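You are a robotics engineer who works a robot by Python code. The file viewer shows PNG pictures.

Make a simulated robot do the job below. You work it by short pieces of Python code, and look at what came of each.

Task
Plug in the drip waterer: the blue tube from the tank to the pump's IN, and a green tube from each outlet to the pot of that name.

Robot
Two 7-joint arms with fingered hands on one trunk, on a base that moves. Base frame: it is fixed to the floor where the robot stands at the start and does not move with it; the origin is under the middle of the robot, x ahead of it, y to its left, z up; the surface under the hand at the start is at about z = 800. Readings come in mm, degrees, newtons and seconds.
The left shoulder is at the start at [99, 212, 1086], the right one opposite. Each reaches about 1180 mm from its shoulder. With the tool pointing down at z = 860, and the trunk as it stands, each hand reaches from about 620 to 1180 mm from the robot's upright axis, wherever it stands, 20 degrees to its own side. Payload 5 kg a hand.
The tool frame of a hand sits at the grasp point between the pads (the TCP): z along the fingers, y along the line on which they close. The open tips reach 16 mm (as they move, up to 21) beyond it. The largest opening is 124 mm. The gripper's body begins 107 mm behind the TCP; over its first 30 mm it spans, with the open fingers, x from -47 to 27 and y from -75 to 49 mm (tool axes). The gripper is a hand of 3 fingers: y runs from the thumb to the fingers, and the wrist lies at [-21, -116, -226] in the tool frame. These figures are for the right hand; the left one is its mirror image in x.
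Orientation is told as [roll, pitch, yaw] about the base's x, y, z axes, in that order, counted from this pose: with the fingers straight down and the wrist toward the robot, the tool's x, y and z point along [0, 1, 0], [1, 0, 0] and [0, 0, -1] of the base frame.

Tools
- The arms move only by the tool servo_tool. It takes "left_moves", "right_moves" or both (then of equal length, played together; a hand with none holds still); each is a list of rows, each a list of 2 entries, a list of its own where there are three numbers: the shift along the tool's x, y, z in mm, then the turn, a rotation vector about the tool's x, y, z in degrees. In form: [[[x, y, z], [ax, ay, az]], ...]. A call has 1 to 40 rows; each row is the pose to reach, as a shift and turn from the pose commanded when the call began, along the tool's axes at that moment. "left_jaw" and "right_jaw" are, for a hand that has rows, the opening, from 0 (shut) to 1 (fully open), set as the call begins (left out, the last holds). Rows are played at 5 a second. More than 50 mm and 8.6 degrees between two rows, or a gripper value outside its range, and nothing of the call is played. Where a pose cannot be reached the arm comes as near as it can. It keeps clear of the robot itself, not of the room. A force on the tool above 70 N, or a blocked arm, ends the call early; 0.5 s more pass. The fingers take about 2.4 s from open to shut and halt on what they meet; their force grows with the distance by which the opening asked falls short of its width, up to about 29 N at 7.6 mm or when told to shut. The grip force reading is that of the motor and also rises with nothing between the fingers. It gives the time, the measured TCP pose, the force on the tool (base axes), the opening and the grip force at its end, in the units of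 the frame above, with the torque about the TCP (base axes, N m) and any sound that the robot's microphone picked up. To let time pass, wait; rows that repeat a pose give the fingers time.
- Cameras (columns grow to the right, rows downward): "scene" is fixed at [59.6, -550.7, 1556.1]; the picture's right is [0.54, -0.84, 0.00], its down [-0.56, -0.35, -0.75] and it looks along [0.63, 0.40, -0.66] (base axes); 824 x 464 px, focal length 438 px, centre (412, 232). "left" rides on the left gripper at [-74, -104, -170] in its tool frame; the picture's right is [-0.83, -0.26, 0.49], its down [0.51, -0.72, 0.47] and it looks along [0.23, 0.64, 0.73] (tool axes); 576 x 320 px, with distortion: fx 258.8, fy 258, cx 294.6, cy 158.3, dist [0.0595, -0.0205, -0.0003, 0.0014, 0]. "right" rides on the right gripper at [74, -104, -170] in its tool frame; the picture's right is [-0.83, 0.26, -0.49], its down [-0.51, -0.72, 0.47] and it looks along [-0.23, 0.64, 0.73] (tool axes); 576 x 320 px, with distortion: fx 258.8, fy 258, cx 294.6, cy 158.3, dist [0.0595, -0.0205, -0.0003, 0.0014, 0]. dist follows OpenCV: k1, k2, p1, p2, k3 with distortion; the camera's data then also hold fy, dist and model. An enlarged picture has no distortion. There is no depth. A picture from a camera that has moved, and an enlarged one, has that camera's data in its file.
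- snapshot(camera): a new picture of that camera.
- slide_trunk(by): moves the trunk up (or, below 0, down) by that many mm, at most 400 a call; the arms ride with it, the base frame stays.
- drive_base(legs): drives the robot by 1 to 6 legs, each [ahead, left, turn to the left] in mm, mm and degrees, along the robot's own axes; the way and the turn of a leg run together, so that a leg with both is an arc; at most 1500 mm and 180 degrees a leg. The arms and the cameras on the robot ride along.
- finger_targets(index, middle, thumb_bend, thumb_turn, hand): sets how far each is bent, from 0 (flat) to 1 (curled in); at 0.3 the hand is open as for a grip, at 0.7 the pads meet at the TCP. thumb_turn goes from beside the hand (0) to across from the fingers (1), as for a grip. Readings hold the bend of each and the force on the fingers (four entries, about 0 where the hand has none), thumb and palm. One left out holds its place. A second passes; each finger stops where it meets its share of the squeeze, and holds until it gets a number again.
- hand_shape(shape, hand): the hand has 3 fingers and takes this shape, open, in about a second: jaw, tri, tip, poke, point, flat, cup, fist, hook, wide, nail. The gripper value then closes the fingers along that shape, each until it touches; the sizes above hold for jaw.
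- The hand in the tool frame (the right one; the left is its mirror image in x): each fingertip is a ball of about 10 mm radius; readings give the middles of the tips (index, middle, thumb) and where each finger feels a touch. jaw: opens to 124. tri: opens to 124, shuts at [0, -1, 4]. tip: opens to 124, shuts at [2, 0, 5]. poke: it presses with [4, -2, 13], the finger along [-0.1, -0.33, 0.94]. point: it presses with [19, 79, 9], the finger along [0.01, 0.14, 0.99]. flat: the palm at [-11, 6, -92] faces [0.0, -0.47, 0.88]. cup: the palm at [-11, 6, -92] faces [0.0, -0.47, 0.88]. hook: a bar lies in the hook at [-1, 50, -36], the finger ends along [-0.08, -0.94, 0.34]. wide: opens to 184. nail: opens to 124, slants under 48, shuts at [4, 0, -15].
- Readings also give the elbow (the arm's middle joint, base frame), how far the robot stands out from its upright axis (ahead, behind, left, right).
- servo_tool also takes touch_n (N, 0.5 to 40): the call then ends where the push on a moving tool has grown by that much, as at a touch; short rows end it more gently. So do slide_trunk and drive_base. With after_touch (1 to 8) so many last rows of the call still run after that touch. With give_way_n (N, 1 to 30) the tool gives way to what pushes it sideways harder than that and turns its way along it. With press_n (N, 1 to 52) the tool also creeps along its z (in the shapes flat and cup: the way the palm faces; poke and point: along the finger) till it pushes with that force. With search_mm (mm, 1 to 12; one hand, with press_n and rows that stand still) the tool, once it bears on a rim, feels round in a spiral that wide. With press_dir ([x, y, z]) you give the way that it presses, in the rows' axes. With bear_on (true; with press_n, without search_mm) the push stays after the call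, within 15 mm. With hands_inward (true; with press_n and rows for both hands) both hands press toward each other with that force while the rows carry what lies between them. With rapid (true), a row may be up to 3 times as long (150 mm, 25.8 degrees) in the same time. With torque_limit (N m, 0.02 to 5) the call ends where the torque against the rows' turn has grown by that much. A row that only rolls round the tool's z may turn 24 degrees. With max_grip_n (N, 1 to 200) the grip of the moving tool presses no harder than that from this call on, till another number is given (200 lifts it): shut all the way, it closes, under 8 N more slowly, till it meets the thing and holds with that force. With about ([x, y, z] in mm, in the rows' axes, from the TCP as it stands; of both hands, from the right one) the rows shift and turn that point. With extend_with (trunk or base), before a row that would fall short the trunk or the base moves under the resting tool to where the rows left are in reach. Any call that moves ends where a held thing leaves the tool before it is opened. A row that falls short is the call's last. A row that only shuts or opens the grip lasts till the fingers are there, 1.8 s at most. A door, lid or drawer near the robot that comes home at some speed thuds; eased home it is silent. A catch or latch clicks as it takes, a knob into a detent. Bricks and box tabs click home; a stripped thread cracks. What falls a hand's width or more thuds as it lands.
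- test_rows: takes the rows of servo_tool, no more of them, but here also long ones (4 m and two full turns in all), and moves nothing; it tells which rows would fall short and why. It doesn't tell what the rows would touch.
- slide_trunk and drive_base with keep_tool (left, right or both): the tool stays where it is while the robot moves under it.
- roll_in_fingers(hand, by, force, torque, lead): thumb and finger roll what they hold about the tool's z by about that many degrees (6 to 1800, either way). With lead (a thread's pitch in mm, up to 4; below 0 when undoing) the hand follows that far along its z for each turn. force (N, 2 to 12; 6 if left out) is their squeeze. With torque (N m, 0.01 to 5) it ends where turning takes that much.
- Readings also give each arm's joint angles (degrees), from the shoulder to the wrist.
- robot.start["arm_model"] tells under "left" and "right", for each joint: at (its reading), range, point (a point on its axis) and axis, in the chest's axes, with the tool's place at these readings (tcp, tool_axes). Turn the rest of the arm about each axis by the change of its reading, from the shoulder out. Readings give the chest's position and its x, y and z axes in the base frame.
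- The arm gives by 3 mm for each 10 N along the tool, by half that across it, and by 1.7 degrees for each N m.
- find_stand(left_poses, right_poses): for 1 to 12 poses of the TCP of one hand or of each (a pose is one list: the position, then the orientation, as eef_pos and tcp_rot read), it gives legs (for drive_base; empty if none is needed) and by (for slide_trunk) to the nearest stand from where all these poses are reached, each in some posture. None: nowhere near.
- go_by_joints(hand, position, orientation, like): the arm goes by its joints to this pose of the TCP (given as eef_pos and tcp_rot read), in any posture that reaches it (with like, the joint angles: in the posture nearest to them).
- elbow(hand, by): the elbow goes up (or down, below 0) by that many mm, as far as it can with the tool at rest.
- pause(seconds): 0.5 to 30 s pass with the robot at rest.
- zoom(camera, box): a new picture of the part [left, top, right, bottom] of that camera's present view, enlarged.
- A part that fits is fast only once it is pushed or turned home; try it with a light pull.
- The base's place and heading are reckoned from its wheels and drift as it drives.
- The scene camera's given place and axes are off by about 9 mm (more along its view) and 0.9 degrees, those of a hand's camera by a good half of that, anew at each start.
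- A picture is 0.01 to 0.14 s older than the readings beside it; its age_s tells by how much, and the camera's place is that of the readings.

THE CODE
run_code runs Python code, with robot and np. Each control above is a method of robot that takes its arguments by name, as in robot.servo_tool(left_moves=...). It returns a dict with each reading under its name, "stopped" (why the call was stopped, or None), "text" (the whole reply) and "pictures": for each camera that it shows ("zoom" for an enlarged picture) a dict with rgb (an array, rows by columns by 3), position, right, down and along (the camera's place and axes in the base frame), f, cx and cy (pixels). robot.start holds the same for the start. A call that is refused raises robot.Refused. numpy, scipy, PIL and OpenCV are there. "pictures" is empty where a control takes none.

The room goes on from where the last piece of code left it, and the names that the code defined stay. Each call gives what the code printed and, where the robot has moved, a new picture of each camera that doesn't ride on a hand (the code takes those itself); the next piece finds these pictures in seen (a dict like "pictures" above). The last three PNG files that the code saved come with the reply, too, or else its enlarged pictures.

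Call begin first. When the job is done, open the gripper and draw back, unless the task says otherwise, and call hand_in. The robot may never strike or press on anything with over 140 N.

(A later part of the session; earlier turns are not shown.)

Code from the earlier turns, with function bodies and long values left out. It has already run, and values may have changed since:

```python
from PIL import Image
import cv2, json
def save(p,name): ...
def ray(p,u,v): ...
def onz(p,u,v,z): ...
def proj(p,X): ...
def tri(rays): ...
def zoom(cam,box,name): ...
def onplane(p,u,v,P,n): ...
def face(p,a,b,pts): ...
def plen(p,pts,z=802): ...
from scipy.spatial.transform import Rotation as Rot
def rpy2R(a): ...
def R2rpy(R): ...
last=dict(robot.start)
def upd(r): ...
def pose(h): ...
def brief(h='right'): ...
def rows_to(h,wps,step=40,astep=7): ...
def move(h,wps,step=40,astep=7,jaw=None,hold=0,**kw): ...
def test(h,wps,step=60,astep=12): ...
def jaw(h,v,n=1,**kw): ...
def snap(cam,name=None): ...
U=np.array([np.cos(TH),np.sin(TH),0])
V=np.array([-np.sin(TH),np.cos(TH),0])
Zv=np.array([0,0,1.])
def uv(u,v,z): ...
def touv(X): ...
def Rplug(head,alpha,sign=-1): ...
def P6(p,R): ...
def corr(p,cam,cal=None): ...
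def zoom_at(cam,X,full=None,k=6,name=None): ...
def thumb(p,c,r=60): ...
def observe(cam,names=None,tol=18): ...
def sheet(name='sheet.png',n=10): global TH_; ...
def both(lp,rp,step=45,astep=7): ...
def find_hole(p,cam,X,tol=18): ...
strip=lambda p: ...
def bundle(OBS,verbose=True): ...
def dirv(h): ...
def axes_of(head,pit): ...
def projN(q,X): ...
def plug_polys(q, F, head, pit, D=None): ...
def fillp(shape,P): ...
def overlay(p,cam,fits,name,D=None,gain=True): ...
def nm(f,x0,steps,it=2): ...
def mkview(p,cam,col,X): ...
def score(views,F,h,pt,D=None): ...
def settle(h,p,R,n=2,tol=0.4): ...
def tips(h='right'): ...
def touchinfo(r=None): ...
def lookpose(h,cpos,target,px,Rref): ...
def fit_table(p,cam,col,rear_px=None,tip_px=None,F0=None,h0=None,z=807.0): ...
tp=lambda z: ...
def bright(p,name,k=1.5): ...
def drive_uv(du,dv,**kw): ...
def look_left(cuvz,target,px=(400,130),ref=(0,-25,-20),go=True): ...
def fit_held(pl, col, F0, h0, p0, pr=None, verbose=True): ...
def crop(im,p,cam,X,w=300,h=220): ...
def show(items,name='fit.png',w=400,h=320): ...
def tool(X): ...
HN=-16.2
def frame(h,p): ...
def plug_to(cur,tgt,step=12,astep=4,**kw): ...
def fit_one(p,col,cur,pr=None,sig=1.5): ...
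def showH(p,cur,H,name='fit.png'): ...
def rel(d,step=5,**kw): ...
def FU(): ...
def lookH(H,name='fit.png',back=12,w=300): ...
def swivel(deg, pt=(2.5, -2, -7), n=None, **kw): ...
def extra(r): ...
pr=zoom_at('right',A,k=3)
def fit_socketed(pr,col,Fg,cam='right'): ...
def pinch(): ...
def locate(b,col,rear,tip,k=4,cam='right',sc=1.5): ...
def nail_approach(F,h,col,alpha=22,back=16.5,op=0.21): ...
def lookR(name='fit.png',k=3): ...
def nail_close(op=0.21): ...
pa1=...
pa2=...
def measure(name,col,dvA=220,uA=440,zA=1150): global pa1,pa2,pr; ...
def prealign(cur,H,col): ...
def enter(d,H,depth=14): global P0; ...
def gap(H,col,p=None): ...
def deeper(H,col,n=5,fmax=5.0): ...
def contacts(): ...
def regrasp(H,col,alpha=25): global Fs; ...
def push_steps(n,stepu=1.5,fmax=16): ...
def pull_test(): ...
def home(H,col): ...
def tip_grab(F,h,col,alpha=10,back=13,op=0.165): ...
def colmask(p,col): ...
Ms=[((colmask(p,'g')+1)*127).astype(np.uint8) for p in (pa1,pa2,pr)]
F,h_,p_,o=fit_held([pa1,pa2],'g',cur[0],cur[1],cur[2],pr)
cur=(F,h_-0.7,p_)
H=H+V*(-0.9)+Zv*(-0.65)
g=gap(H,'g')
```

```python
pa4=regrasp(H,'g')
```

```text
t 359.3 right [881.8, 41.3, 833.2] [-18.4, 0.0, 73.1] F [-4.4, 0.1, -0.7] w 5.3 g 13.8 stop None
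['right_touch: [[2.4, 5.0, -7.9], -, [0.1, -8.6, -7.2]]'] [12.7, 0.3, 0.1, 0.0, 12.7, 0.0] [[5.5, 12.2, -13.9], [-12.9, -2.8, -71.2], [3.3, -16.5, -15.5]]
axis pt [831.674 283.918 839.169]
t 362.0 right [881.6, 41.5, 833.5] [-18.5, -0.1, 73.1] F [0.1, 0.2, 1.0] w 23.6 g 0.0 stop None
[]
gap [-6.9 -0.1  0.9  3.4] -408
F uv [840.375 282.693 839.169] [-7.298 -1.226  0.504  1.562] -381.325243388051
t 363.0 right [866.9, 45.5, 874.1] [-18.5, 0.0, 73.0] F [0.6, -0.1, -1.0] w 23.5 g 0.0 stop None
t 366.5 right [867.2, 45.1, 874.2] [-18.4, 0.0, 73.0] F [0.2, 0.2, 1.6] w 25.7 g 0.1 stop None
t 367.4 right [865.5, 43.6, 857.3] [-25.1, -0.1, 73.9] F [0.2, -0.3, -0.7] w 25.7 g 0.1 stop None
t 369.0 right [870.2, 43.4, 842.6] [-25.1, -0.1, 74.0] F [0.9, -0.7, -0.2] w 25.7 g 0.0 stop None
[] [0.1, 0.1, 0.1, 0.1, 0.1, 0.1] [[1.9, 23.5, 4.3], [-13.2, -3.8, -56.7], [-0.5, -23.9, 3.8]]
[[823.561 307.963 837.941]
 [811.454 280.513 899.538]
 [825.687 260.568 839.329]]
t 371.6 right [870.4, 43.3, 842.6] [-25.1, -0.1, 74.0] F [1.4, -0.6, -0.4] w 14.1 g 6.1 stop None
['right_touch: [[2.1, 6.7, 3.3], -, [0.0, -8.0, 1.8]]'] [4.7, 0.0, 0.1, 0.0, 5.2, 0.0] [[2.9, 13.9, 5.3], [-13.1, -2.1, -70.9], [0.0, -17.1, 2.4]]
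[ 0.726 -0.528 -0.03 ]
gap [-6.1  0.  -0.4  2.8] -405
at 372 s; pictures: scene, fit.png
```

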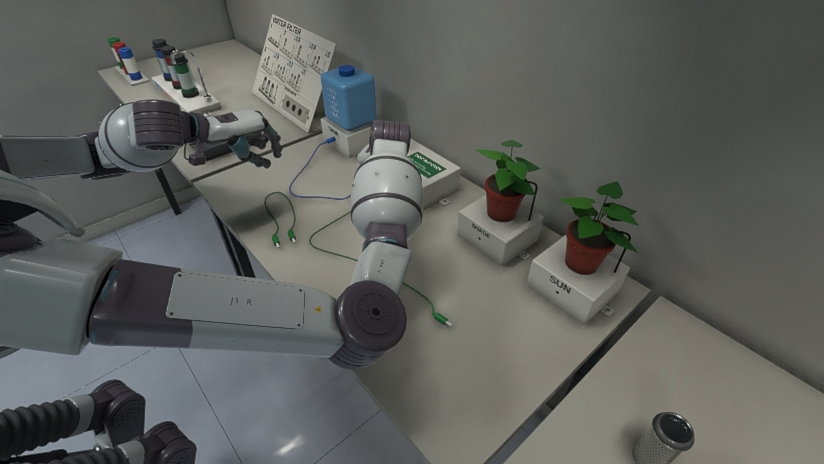

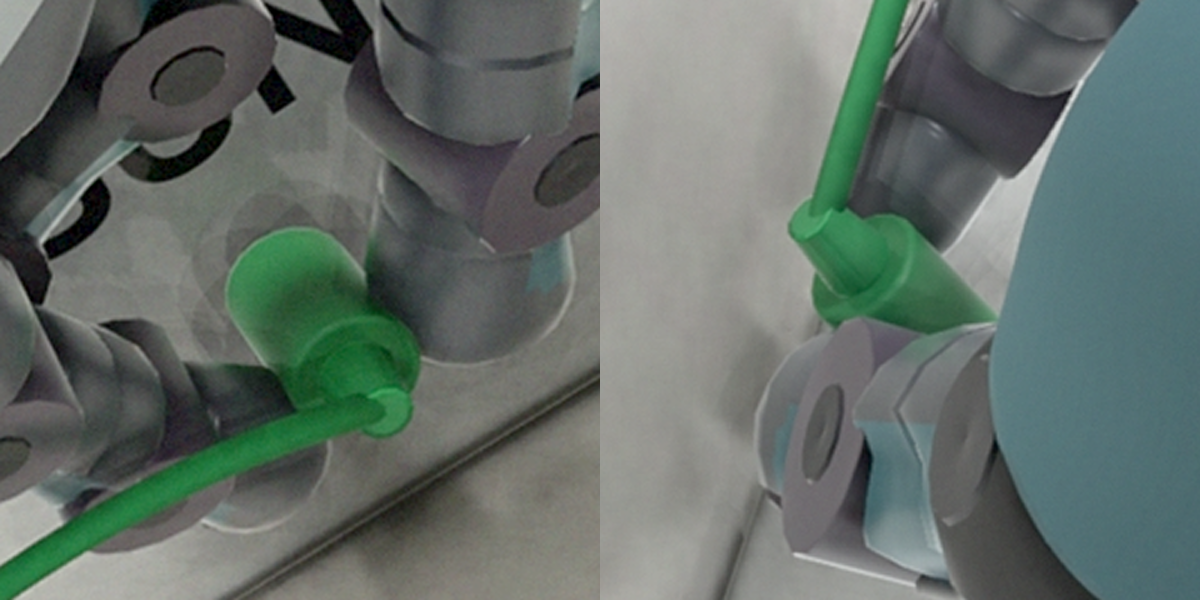

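```python
ok,pa4=home(H,'g'); print(ok)
```

```text
t 372.9 right [870.1, 43.1, 842.6] [-25.1, -0.1, 73.9] F [0.2, -1.4, 0.4] w 9.6 g 28.7 stop None
['right_touch: [[2.1, 6.7, 4.2], -, [-0.1, -7.7, 1.6]]'] [25.6, 0.0, 0.0, 0.1, 26.4, 0.1] [[2.8, 13.0, 5.2], [-13.1, -3.2, -70.9], [-0.3, -14.4, 2.6]]
[ 0.681 -0.948  0.03 ]
cmd 1.5 moved [0.3 0.3 0. ] F [-3.3 -1.1 -0.1] w 9.6 g 29.4 ['right_touch: [[1.9, 6.7, 3.7], -, [-0.1, -8.4, 2.2]]'] []
cmd 3.0 moved [1.7 1.2 0.2] F [-5.4 -1.7  0.1] w 9.6 g 29.3 ['right_touch: [[1.5, 6.5, 3.3], -, [-0.1, -7.5, 2.6]]'] []
cmd 4.5 moved [ 0.9  0.9 -0.5] F [-6.9 -0.7 -0. ] w 9.6 g 28.7 ['right_touch: [[2.0, 6.9, 3.7], -, [0.1, -7.8, 1.9]]'] []
cmd 6.0 moved [ 3.  -0.2 -0.3] F [-9.4  0.  -0.1] w 9.6 g 28.9 ['right_touch: [[2.0, 7.4, 3.4], -, [0.6, -8.3, 2.4]]'] []
cmd 7.5 moved [ 3.3 -0.1 -0.2] F [-10.1  -0.4  -0.3] w 9.6 g 29.4 ['right_touch: [[2.0, 7.2, 4.5], -, [0.5, -8.4, 2.1]]'] []
cmd 9.0 moved [5.3 0.4 0.7] F [-9.3 -1.2  0.3] w 10.1 g 29.3 ['right_touch: [[3.1, 7.4, 4.3], -, [1.4, -7.8, 1.5]]'] []
cmd 10.5 moved [ 6.3 -0.2 -0.5] F [-8.8 -0.6 -0.1] w 10.1 g 29.2 ['right_touch: [[2.9, 7.6, 3.7], -, [0.9, -7.4, 2.6]]'] ['heard: snap']
cmd 12.0 moved [ 7.8 -0.2 -0.4] F [-11.   -0.6   0.2] w 10.1 g 28.7 ['right_touch: [[2.3, 7.5, 4.4], -, [0.5, -6.8, 2.0]]'] []
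cmd 13.5 moved [ 8.1 -0.2 -0.4] F [-14.2  -0.8  -0.1] w 10.2 g 29.0 ['right_touch: [[2.8, 7.6, 3.7], -, [1.1, -8.0, 1.6]]'] []
gap [ 1.8  1.8 -0.3  2.9] -386
pull moved [-0.4 -0.1  0. ] F [-8.1  0.5  0.2]
pull moved [-1.1 -0.3  0. ] F [-2.6 -0.6  0. ]
pull moved [-1.7 -1.1  0. ] F [1.  1.  0.9]
pull moved [-1.9 -1.5  0. ] F [1.7 0.9 0.1]
pull moved [-2.  -1.6 -0.1] F [3.8 0.8 0.7]
t 389.3 right [876.0, 39.7, 842.2] [-24.9, -0.1, 73.5] F [-1.3, 1.2, 0.4] w 9.1 g 29.0 stop None
[-1.661  0.663  0.52 ]
t 391.7 right [876.2, 39.3, 842.0] [-24.9, -0.1, 73.5] F [-0.7, 0.1, 0.1] w 33.8 g 0.0 stop None
[]
gap [-0.7  0.2  0.9  2.1] -392
True
at 392 s; pictures: scene, fit.png
```

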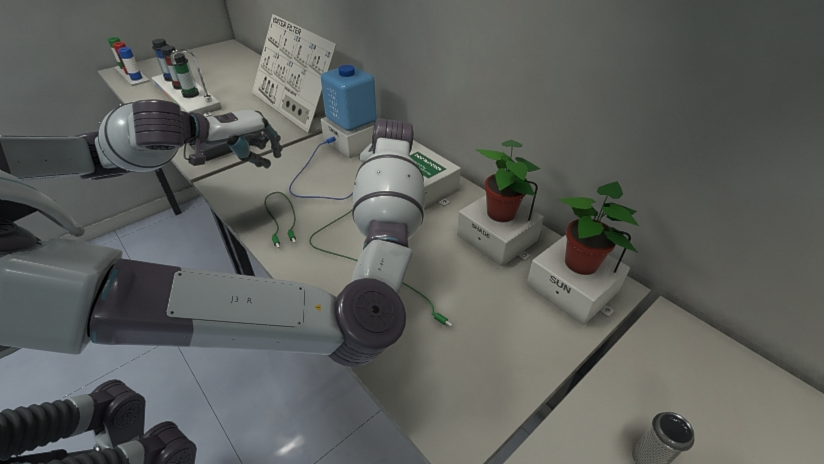

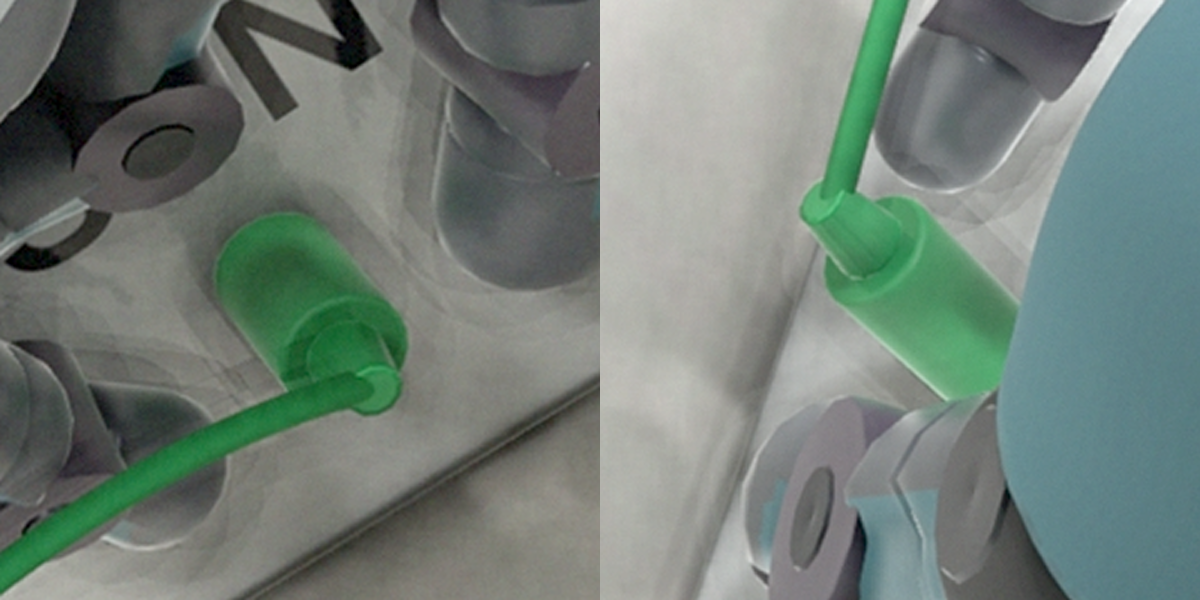

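```python
P,R=pose('right')
move('right',[(P-R[:,2]*30+Zv*20,None),(uv(730,220,980),Rplug(-50,20)),(uv(600,-150,1080),rpy2R([0,-10,-70]))],step=30,astep=6)
b1=snap('right'); bright(b1,'r.png')
move('right',[(uv(520,-300,1080),rpy2R([0,-20,-75]))],step=30,astep=6)
b2=snap('right'); bright(b2,'r2.png')
print(last['right_joint angles'],touv(np.array(last['right_elbow'])))
```

```text
t 397.6 right [536.6, -312.3, 1081.6] [-0.2, -9.8, -70.1] F [-0.1, -0.1, 0.4] w 33.7 g 0.1 stop None
t 399.5 right [415.2, -432.7, 1079.1] [0.1, -20.1, -74.7] F [0.9, -0.7, 0.2] w 33.7 g 0.2 stop None
[78.9, 122.7, -52.2, 135.1, 48.0, -84.0, 103.8] [  29.325 -364.387 1353.8  ]
at 399 s; pictures: scene, r.png, r2.png
```

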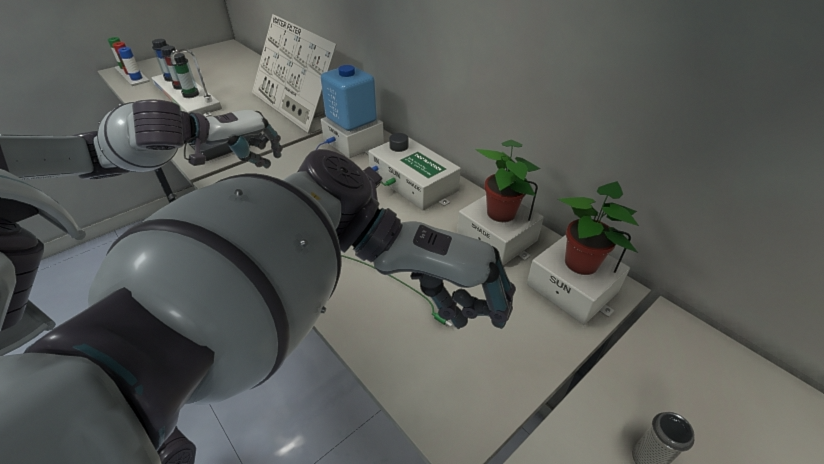

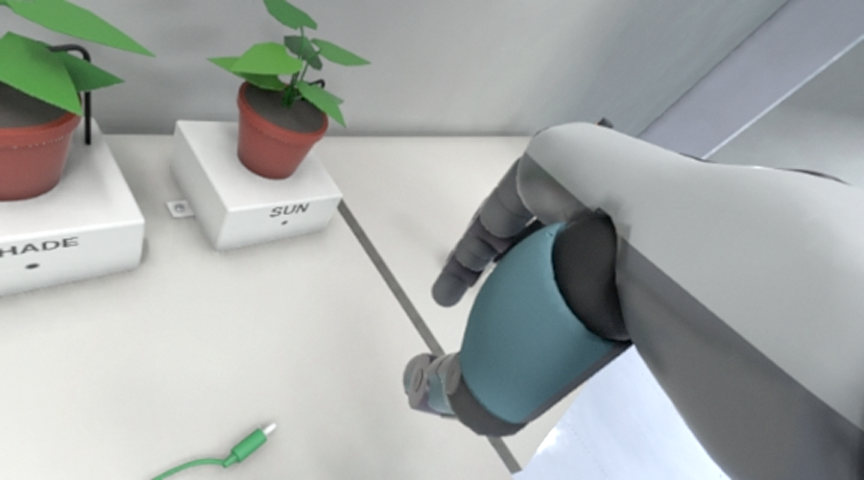

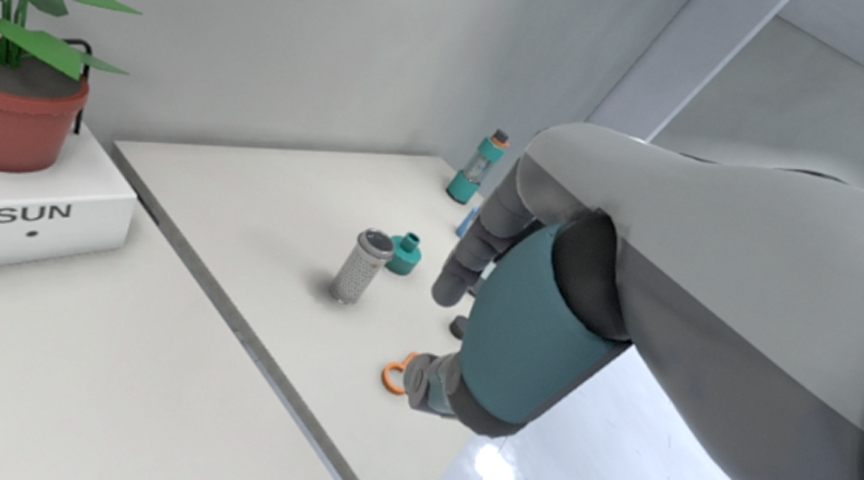

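```python
q1,q2,qs=corr(b1,'right'),corr(b2,'right'),corr(seen['scene'],'scene')
def T2(*a):
    X,res=tri([ray(q,u,v) for q,u,v in a]); return touv(X).round(),np.round(res,1)
print('cart top',T2((q2,376/1.5,242/1.5),(qs,673,428)),'base',touv(onz(q2,345/1.5,293/1.5,800)).round())
print('bottle base',touv(onz(q2,459/1.5,192/1.5,800)).round())
Zp=zoom('scene',[460,120,660,290],'z1.png')
bright(zoom('right',[0,0,150,100],'z2.png'),'z2.png');
AM=robot.start['arm_model']
def fk(h,qd,chest=None):
    m=AM[h]; Tt=np.eye(4); pts=[]
    for i in range(7):
        p=np.array(m['point'][i]);a=np.array(m['axis'][i]);a/=np.linalg.norm(a)
        pts.append((Tt@np.r_[p,1])[:3])
        Ri=Rot.from_rotvec(a*np.radians(qd[i]-m['at'][i])).as_matrix(); M=np.eye(4);M[:3,:3]=Ri;M[:3,3]=p-Ri@p; Tt=Tt@M
    pts.append((Tt@np.r_[m['tcp'],1])[:3])
    C=np.array(last['chest axes']).T; c=np.array(last['chest position'])
    return np.array([c+C@p for p in pts])
print(np.array([touv(p) for p in fk('right',last['right_joint angles'])]).round())
print('earlier insert posture'); print(np.array([touv(p) for p in fk('right',[87.9,39.6,-53.6,93.6,69.7,-62.7,-38.4])]).round())
```

```text
cart top (array([ 700., -554.,  903.]), array([0.1, 0.1])) base [ 693. -550.  800.]
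bottle base [  864. -1188.   800.]
[[  41.  162. 1181.]
 [  65.   82. 1181.]
 [  44.  -50. 1233.]
 [  30. -364. 1355.]
 [ 165. -315. 1328.]
 [ 405. -152. 1252.]
 [ 430. -192. 1222.]
 [ 522. -300. 1080.]]
earlier insert posture
[[  41.  162. 1181.]
 [  65.   82. 1181.]
 [ 179.   20. 1120.]
 [ 466.  -96.  985.]
 [ 566.    8. 1005.]
 [ 716.  258. 1076.]
 [ 731.  291. 1035.]
 [ 774.  374.  857.]]
at 399 s; pictures: z1.png, z2.png
```

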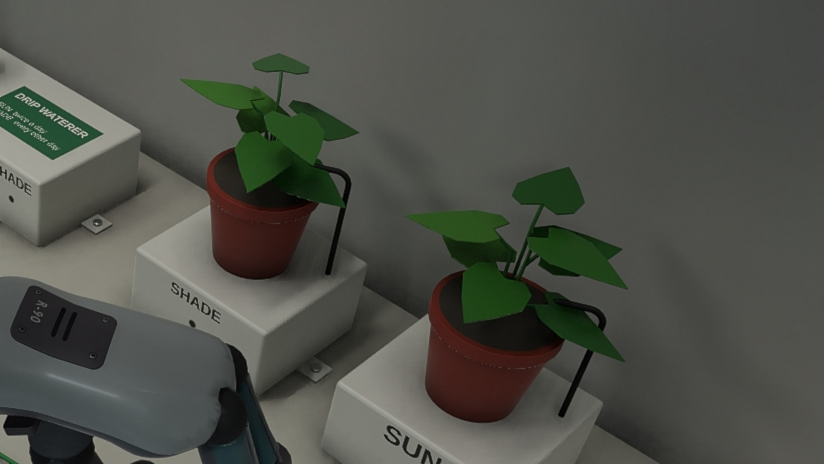

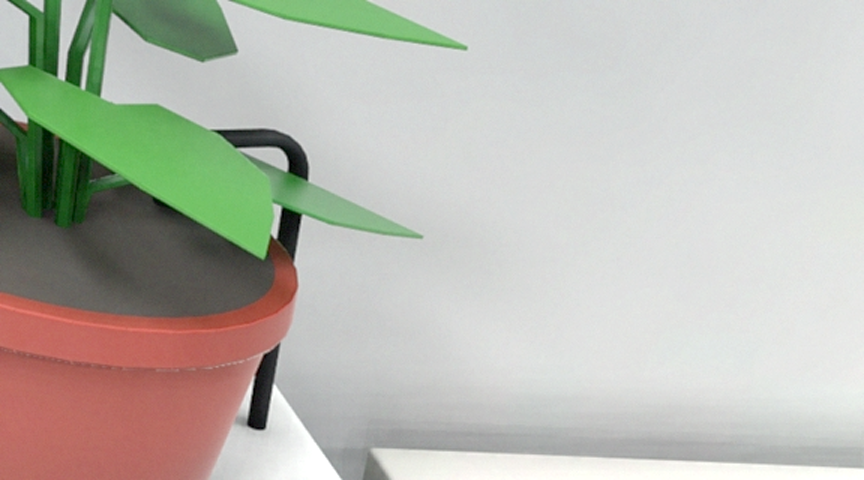

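```python
qz=corr(Zp,'scene')
print('SUN front leaf',T2((qz,462,321),(q1,345/1.5,126/1.5),(q2,79/1.5,79/1.5)))
print('SUN left leaf',T2((qz,407,215),(q1,208/1.5,59/1.5)))
print('SUN right leaf',T2((qz,628,289),(q1,370/1.5,63/1.5),(q2,141/1.5,13/1.5)))
print('SHADE front leaf',T2((qz,247,192),(q1,81/1.5,114/1.5)))
print('SHADE right leaf',T2((qz,345,207),(q1,123/1.5,81/1.5)), T2((qz,313,167),(q1,155/1.5,56/1.5)))
print('pot',touv(onz(qz,483,395,878)))
move('right',[(uv(620,-100,1020),rpy2R([-10,0,-20]))],step=35,astep=7)
look_left((330,480,1180),uv(700,200,850),px=(420,130),ref=(0,-23,-48))
r=drive_uv(0,-370)
print(np.array([touv(p) for p in fk('right',last['right_joint angles'])]).round())
```

```text
SUN front leaf (array([ 840., -273., 1006.]), array([1.5, 1.5, 1.1]))
SUN left leaf (array([ 921., -175., 1001.]), array([1.4, 1.4]))
SUN right leaf (array([ 914., -340., 1036.]), array([1.8, 2. , 0.4]))
SHADE front leaf (array([856., -73., 995.]), array([1.6, 1.6]))
SHADE right leaf (array([ 929., -118.,  968.]), array([2.3, 2.3])) (array([ 873., -116., 1034.]), array([1.3, 1.3]))
pot [ 926.021 -274.205  878.   ]
t 401.8 right [569.8, -268.6, 1020.4] [-10.3, -0.1, -19.9] F [0.1, 0.7, -0.1] w 33.7 g 0.0 stop None
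left tcp uv [ 510.698  485.511 1066.314] [  4.772 -21.721 -43.887]
t 403.6 left [625.9, 322.3, 1066.1] [4.7, -21.8, -43.5] F [-0.1, -0.4, 0.8] w 11.1 g 0.1 stop None
base [ -76.191 -105.86 ] -0.0 None
[[  38. -209. 1177.]
 [  62. -289. 1177.]
 [  88. -429. 1195.]
 [ 184. -749. 1239.]
 [ 304. -667. 1245.]
 [ 505. -444. 1244.]
 [ 537. -454. 1201.]
 [ 619. -470. 1019.]]
at 407 s; pictures: scene
```

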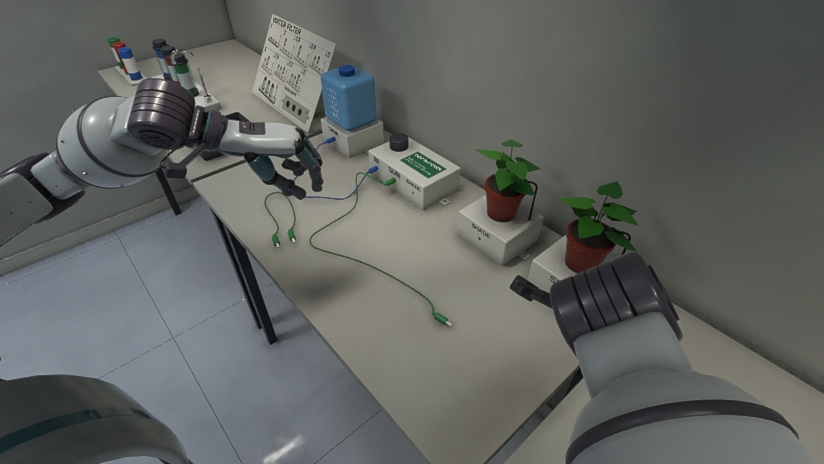

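```python
move('right',[(uv(640,-200,960),Rplug(-101,20)),(uv(635,-190,890),Rplug(-101,20))],step=30,astep=6)
b=snap('right'); bright(b,'r.png')
F0=uv(632,-143,807); pz=zoom_at('right',F0,b,k=4); Fg1,hg1,s=fit_table(pz,'right','g',F0=F0,h0=-101); print(touv(Fg1),hg1,s)
overlay(pz,'right',[(Fg1,hg1,0)],'z1.png')
if s<-450: Fg1,hg1=nail_approach(Fg1,hg1,'g',alpha=25)
```

```text
t 410.1 right [555.1, -359.0, 889.0] [-20.2, 0.0, -10.8] F [-0.1, 0.8, -1.0] w 33.7 g 0.1 stop None
[ 631.817 -141.47   807.   ] -97.6948660898983 -542.2655139876126
t 414.0 right [555.4, -359.1, 889.2] [-20.0, 0.0, -10.6] F [-0.2, -1.0, 0.0] w 25.9 g 0.0 stop None
t 415.5 right [568.3, -325.0, 831.5] [-25.2, -0.1, -8.0] F [-0.1, 0.4, 0.6] w 25.9 g 0.0 stop None
F uv [ 631.977 -140.19   807.   ] head -98.4 score -494
t 416.9 right [566.8, -306.9, 807.2] [-25.3, 0.0, -8.5] F [-0.6, -0.6, 0.7] w 25.9 g 0.0 stop None
t 418.9 right [567.5, -306.9, 800.4] [-25.2, -0.2, -8.6] F [-0.3, 0.1, 1.5] w 25.9 g 0.1 stop stopped in row 8 (right hand): the force on the tool changed by as much as was asked; the commanded pose now lies on the row's line, as far along as the tool got
['right_touch: [[8.9, 18.1, -4.0], -, -]'] [1.7, 0.0, 0.0, 0.1, 0.0, 0.0] [[4.3, 22.2, -14.3], [-13.2, -4.2, -56.2], [3.9, -23.9, -16.9]]
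[[ 651.236 -123.564  811.586]
 [ 624.645 -125.088  856.857]
 [ 605.434 -128.924  813.948]]
at 419 s; pictures: scene, r.png, z1.png, fit.png
```

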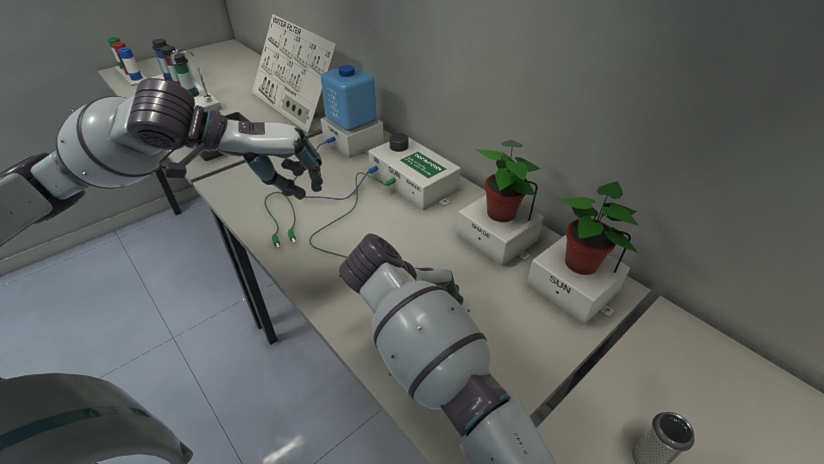

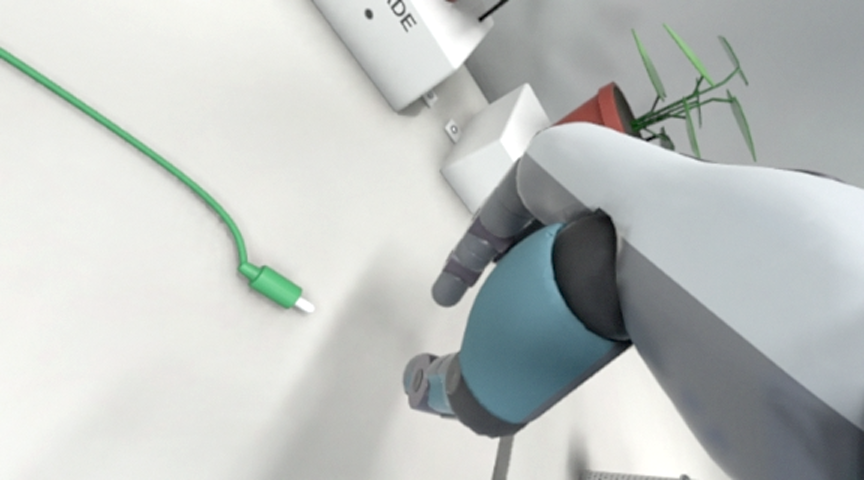

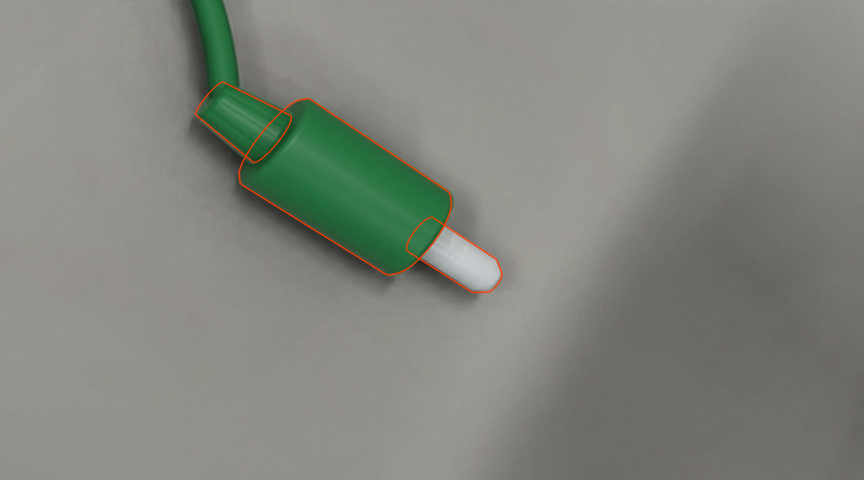

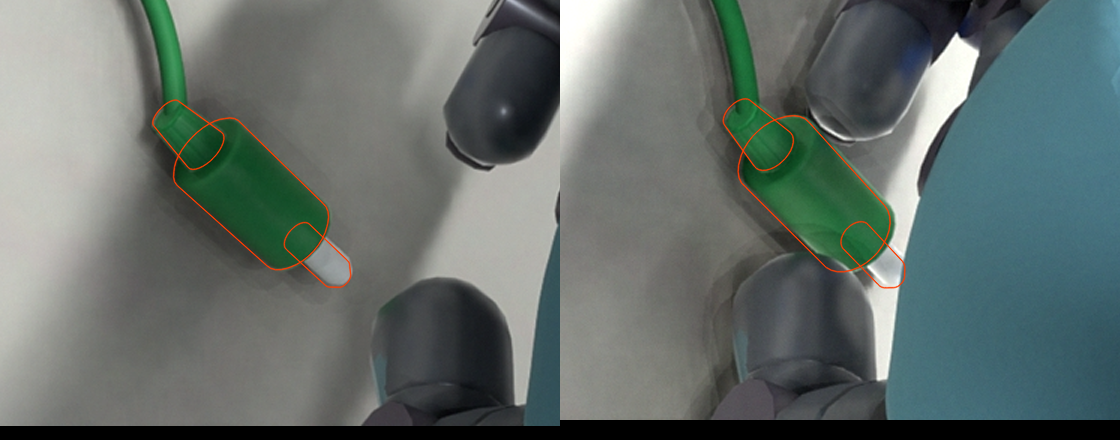

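```python
def clear():
    pts=fk('right',last['right_joint angles']); c=uv(697,-552,903); best=1e9
    for a_,b_ in zip(pts[3:6],pts[4:7]):
        for s in np.linspace(0,1,20):
            X=a_+(b_-a_)*s; dd=X-c; dd[2]=max(dd[2],0); best=min(best,np.linalg.norm(dd))
    print('axis distance to cartridge top %.0f'%best,'elbow',touv(pts[3]).round(),'wrist',touv(pts[5]).round()); return best
nail_close()
cs=contacts(); print(cs); clear()
if last['right_width']>4 and len(cs)>=2:
    P,R=pose('right')
    W=[(P+Zv*35,None),(uv(630,-290,860),Rplug(-70,25)),(uv(660,-285,860),Rplug(-35,25))]
    t=test('right',W)
    if 'every row' in t['text']:
        r=move('right',W,step=14,astep=4); touchinfo(r); clear()
        bright(snap('left'),'l.png'); bright(snap('right'),'r.png')
```

```text
t 419.9 right [566.9, -307.3, 800.1] [-25.2, -0.2, -8.6] F [0.1, -0.1, 2.3] w 25.9 g 0.1 stop None
['right_touch: [[9.6, 18.0, -4.3], -, -]'] [2.5, 0.1, 0.0, 0.1, 0.1, 0.1] [[4.3, 22.2, -14.3], [-13.2, -4.2, -56.2], [3.9, -23.9, -16.9]]
t 422.3 right [566.8, -307.2, 800.2] [-25.2, -0.1, -8.6] F [-0.2, 0.7, 2.3] w 8.9 g 5.0 stop None
['right_touch: [[6.3, 6.2, -8.7], -, [4.1, -9.1, -12.4]]'] [6.8, 0.1, 0.0, 0.1, 4.5, 0.0] [[6.6, 12.6, -15.2], [-13.3, -5.0, -68.1], [3.0, -17.3, -16.6]]
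t 423.2 right [566.9, -308.9, 806.1] [-25.3, 0.0, -8.4] F [-0.1, 0.2, -0.3] w 8.8 g 3.1 stop None
['right_touch: [[5.1, 6.1, -12.0], -, [3.8, -8.1, -13.0]]'] [2.9, 0.0, 0.0, 0.1, 2.8, 0.0] [[5.5, 13.2, -13.3], [-13.0, -4.0, -66.2], [3.0, -17.3, -16.6]]
t 424.5 right [566.9, -308.8, 806.1] [-25.3, 0.0, -8.4] F [-0.5, 0.5, 0.1] w 9.0 g 4.3 stop None
['right_touch: [[4.9, 6.3, -10.8], -, [5.3, -8.9, -13.5]]'] [3.8, 0.0, 0.0, 0.0, 3.6, 0.0] [[5.5, 12.9, -14.9], [-13.3, -3.7, -66.9], [3.0, -17.3, -16.6]]
t 425.8 right [566.9, -308.9, 806.1] [-25.3, 0.0, -8.4] F [0.3, 0.8, -0.2] w 8.0 g 8.9 stop None
['right_touch: [[2.7, 5.6, -9.1], -, [1.9, -9.1, -10.7]]'] [7.4, 0.1, 0.0, 0.0, 7.3, 0.0] [[6.1, 13.9, -14.2], [-13.3, -2.2, -69.9], [3.4, -17.3, -16.2]]
[array([ 2.7,  5.6, -9.1]), array([  1.9,  -9.1, -10.7])]
axis distance to cartridge top 275 elbow [ 429. -511.  965.] wrist [ 505.  -78. 1021.]
every row is in reach
right fingertips at the last pose, as now bent (base frame): [[553.0, -440.0, 871.0], [538.0, -450.0, 929.0], [537.0, -466.0, 874.0]]
t 430.8 right [554.8, -457.0, 859.6] [-24.6, 0.0, 55.0] F [-0.9, -0.1, -0.4] w 8.3 g 9.5 stop None
['right_touch: [[2.1, 5.4, -8.7], -, [2.1, -9.5, -9.9]]'] [7.9, 0.1, 0.0, 0.0, 7.8, 0.1] [[6.6, 12.7, -14.3], [-13.1, -2.4, -71.1], [3.4, -17.3, -16.2]]
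axis distance to cartridge top 270 elbow [ 276. -715. 1125.] wrist [ 551. -371. 1072.]
at 431 s; pictures: scene, fit.png, l.png, r.png
```

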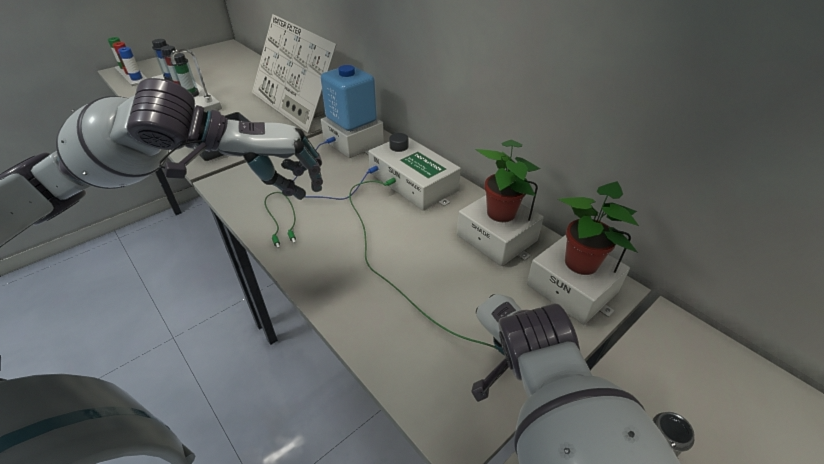

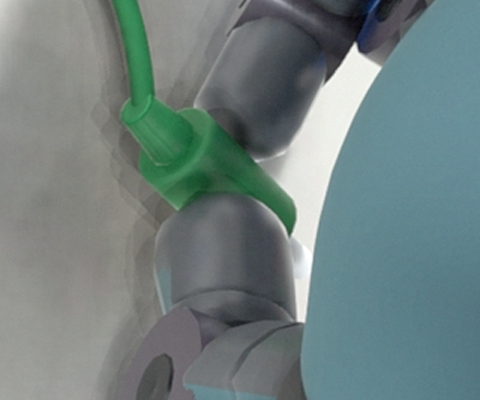

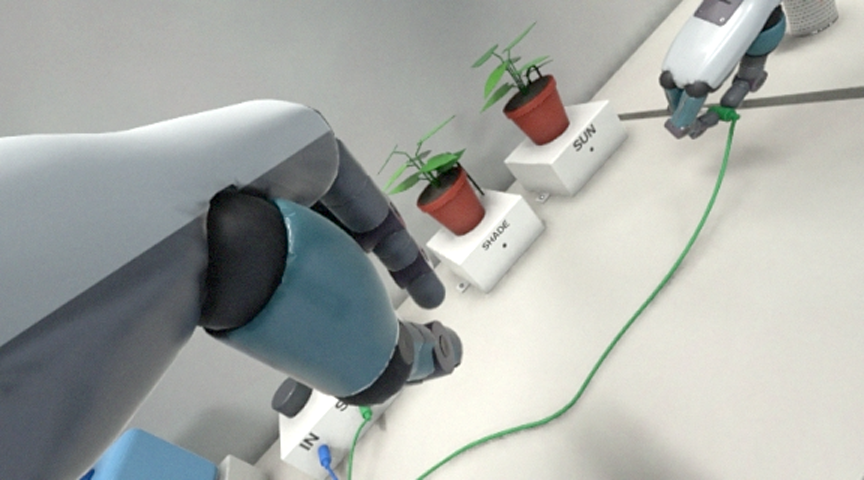

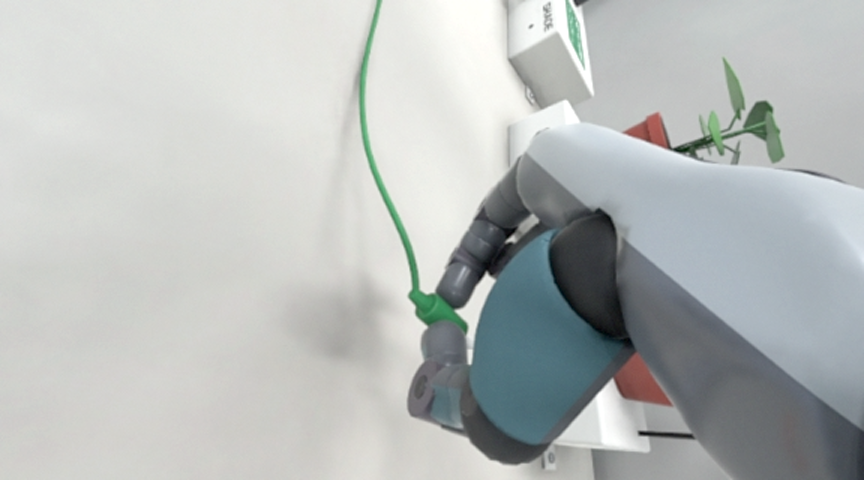

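```python
q=corr(snap('left'),'left'); print('hole by eye',touv(onz(q,591/1.5,149/1.5,838)))
W=[(uv(772,-274,850),Rplug(HN,23))]
t=test('right',W+[(uv(845,-265,830),Rplug(HN,23))])
if 'every row' in t['text']:
    r=move('right',W,step=14,astep=4); touchinfo(r); clear()
    cur,H,hs=measure('SUNpot','g')
    bright(snap('left'),'l.png')
```

```text
hole by eye [ 848.741 -257.698  838.   ]
every row is in reach
right fingertips at the last pose, as now bent (base frame): [[730.0, -475.0, 843.0], [721.0, -489.0, 902.0], [724.0, -504.0, 845.0]]
t 433.1 right [664.3, -479.7, 851.2] [-23.6, -0.2, 73.8] F [-0.3, -0.1, 0.1] w 7.6 g 9.2 stop None
['right_touch: [[2.0, 5.2, -8.4], -, [2.3, -8.4, -9.1]]'] [8.0, 0.1, 0.0, 0.1, 8.0, 0.0] [[5.8, 13.1, -14.0], [-13.1, -2.4, -71.1], [4.0, -17.0, -15.4]]
axis distance to cartridge top 203 elbow [ 347. -658. 1079.] wrist [ 700. -390. 1067.]
left tcp uv [ 622.142  -31.887 1039.035] [  5.572 -22.286 -42.75 ]
t 434.8 left [589.2, -205.2, 1039.2] [5.5, -22.3, -42.8] F [0.4, 0.0, -0.2] w 11.1 g 0.1 stop None
left tcp uv [ 559.928 -159.865  984.981] [  5.078 -24.664 -14.369]
t 436.4 left [491.9, -310.2, 985.3] [5.2, -24.9, -14.3] F [0.2, -0.9, 0.5] w 11.1 g 0.1 stop None
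F uv [ 774.733 -276.463  861.451] head -16.9 pitch 4.0 score -1045 right off [-2.864  1.309 -2.22 ]
[(np.float64(1.0595439191955376), array([174.479, 216.251]), np.float64(47.74920814841334), np.float64(7.886123041866775)), None]
F in tool [-7.077 -1.256 -8.091] dir in tool [-0.942 -0.01   0.337]
at 437 s; pictures: scene, fit.png, l.png
```

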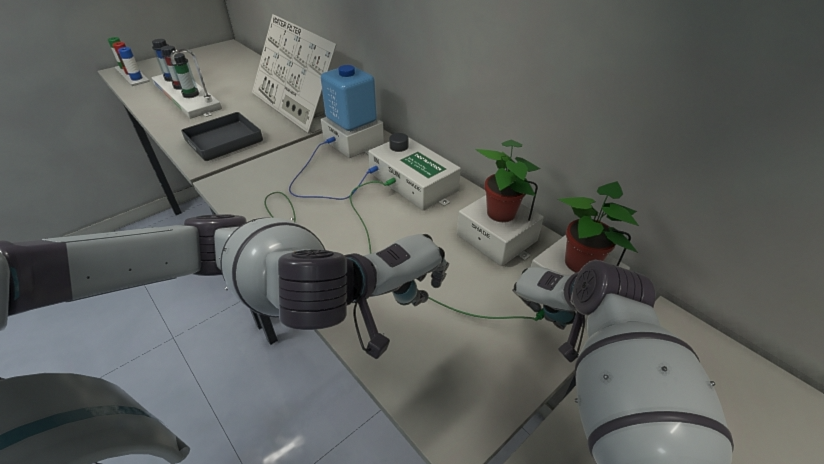

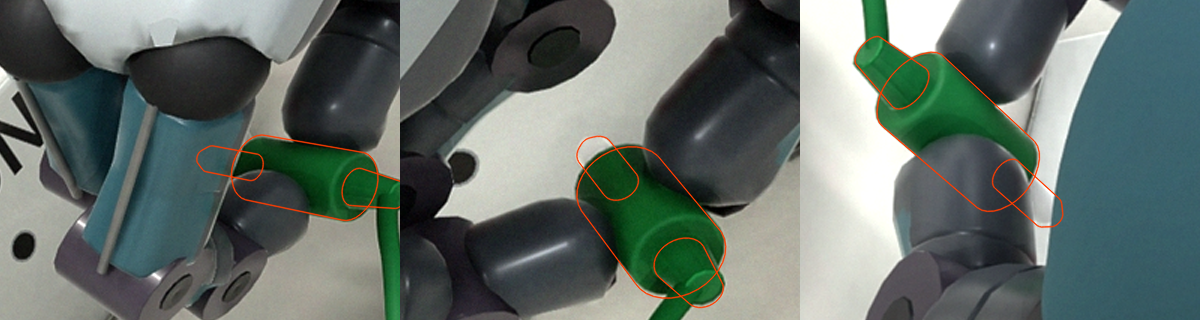

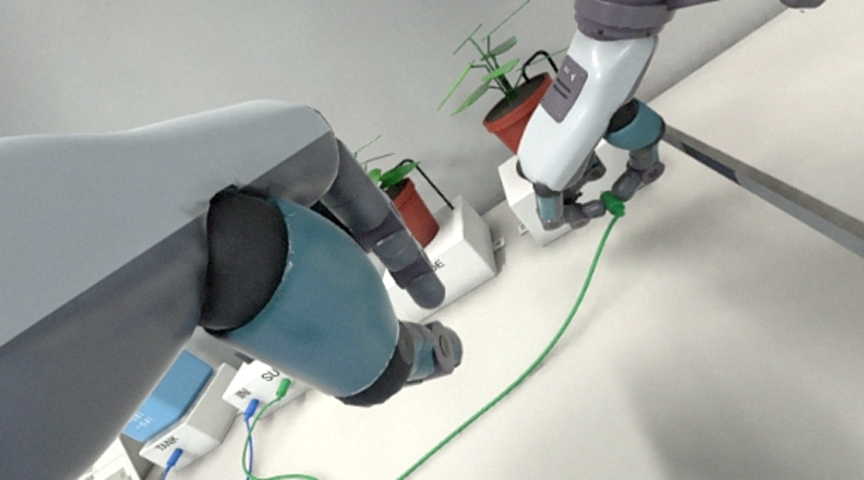

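```python
c=proj(corr(pa2,'left'),cur[0]+U*10)*1.5; px=(np.floor(c)+np.array([461.5-600,166.5-160]))/1.5
H,res=tri([ray(corr(pa1,'left'),*hs[0][1]),ray(corr(pa2,'left'),*px)]); print(touv(H),res)
o_,d_=ray(corr(pa2,'left'),*px); H=o_+d_*((H-o_)@d_)
c2,H,d=prealign((cur[0],cur[1],cur[2]-1),H,'g'); clear()
```

```text
[ 844.857 -257.9    841.175] [0.33681913062046553, 0.3368191306205532]
t 437.9 right [713.6, -471.6, 831.3] [-20.5, -0.2, 74.3] F [-0.3, 0.8, 0.5] w 7.9 g 9.2 stop None
['right_touch: [[2.2, 5.4, -8.2], -, [2.1, -8.6, -9.3]]'] [7.8, 0.0, 0.0, 0.0, 7.7, 0.0] [[5.8, 13.1, -14.0], [-13.1, -2.4, -71.1], [2.0, -17.1, -16.1]]
F uv [ 820.682 -258.08   840.977] shift [-0.329 -0.07  -0.477] head -15.2 pitch 1.5 score -365
hole now [-0.     0.113  0.041]
to go [24.329  0.182  0.518]
axis distance to cartridge top 178 elbow [ 389. -616. 1053.] wrist [ 758. -372. 1048.]
at 438 s; pictures: scene, fit.png
```

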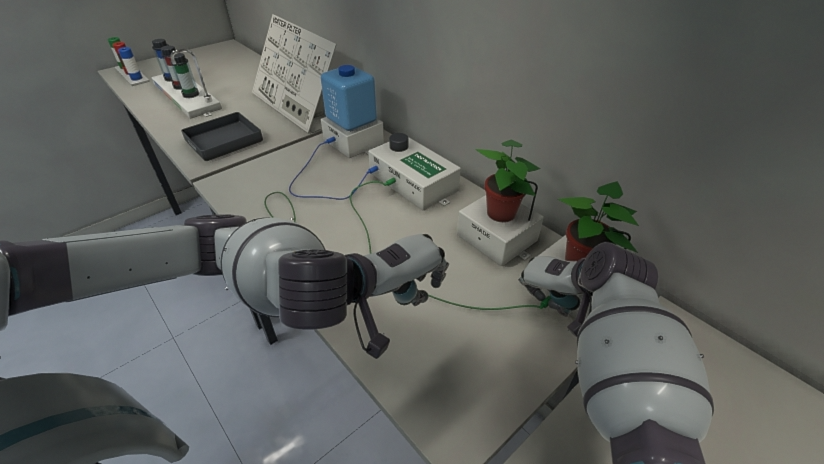

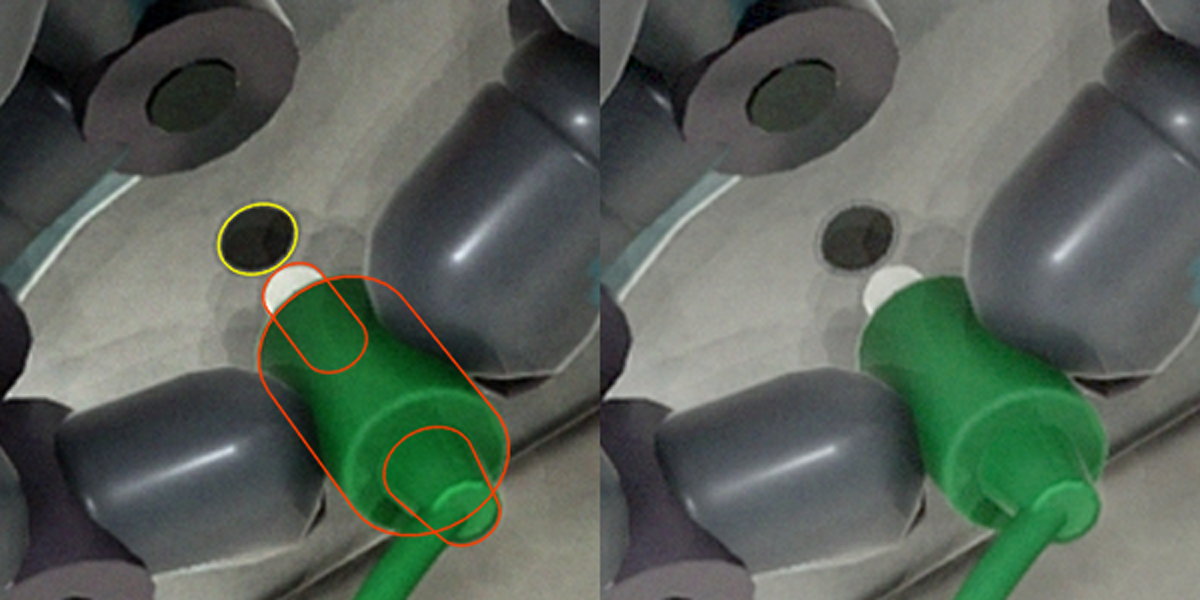

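```python
pa4=enter(d,H); g=gap(H,'g')
if g<12.3:
    deeper(H,'g'); pa4=lookH(H)
bright(snap('left'),'l.png');
```

```text
t 438.7 right [718.7, -474.9, 831.3] [-20.5, -0.2, 74.2] F [0.5, -0.2, 0.3] w 7.9 g 8.7 stop None
t 441.5 right [725.9, -477.3, 831.9] [-20.5, -0.2, 74.2] F [-0.7, -0.2, 0.2] w 7.6 g 10.7 stop stopped in row 11 (right hand): the force on the tool changed by as much as was asked; the commanded pose now lies on the row's line, as far along as the tool got
['right_touch: [[0.2, 5.1, -7.8], -, [0.6, -8.7, -9.1]]'] [9.5, 0.0, 0.1, 0.1, 9.3, 0.0] [[5.8, 13.1, -14.0], [-13.1, -2.4, -71.1], [2.0, -17.1, -16.1]]
t 442.1 right [725.9, -477.3, 831.8] [-20.5, -0.2, 74.2] F [-0.9, 1.2, 0.2] w 8.3 g 6.6 stop None
moved [13.402 -2.042  0.5  ] [-0.142  0.167 -0.33 ]
['right_touch: [[1.7, 4.8, -7.8], -, [3.5, -8.0, -9.9]]'] [6.1, 0.0, 0.0, 0.0, 5.9, 0.0] [[5.6, 12.8, -14.7], [-13.1, -2.4, -71.1], [2.0, -17.1, -16.1]]
gap [-9.8 -0.4  1.3  3.6] -383
cmd 1.3 moved [ 0.1 -0.2  0.1] F [-2.3  0.7 -0.2] w 7.4 g 9.8 ['right_touch: [[2.4, 4.9, -8.2], -, [3.2, -8.2, -10.1]]'] []
gap [-9.8 -0.5  1.3  3.6] -383
cmd 1.3 moved [ 2.1  1.  -0.2] F [-4.7  0.9 -0.5] w 6.9 g 13.8 ['right_touch: [[1.2, 5.0, -8.0], [-25.7, 28.6, -33.4], [0.5, -9.2, -7.9]]'] []
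gap [-8.4 -0.4  1.3  3.8] -379
at 445 s; pictures: scene, fit.png, l.png
```

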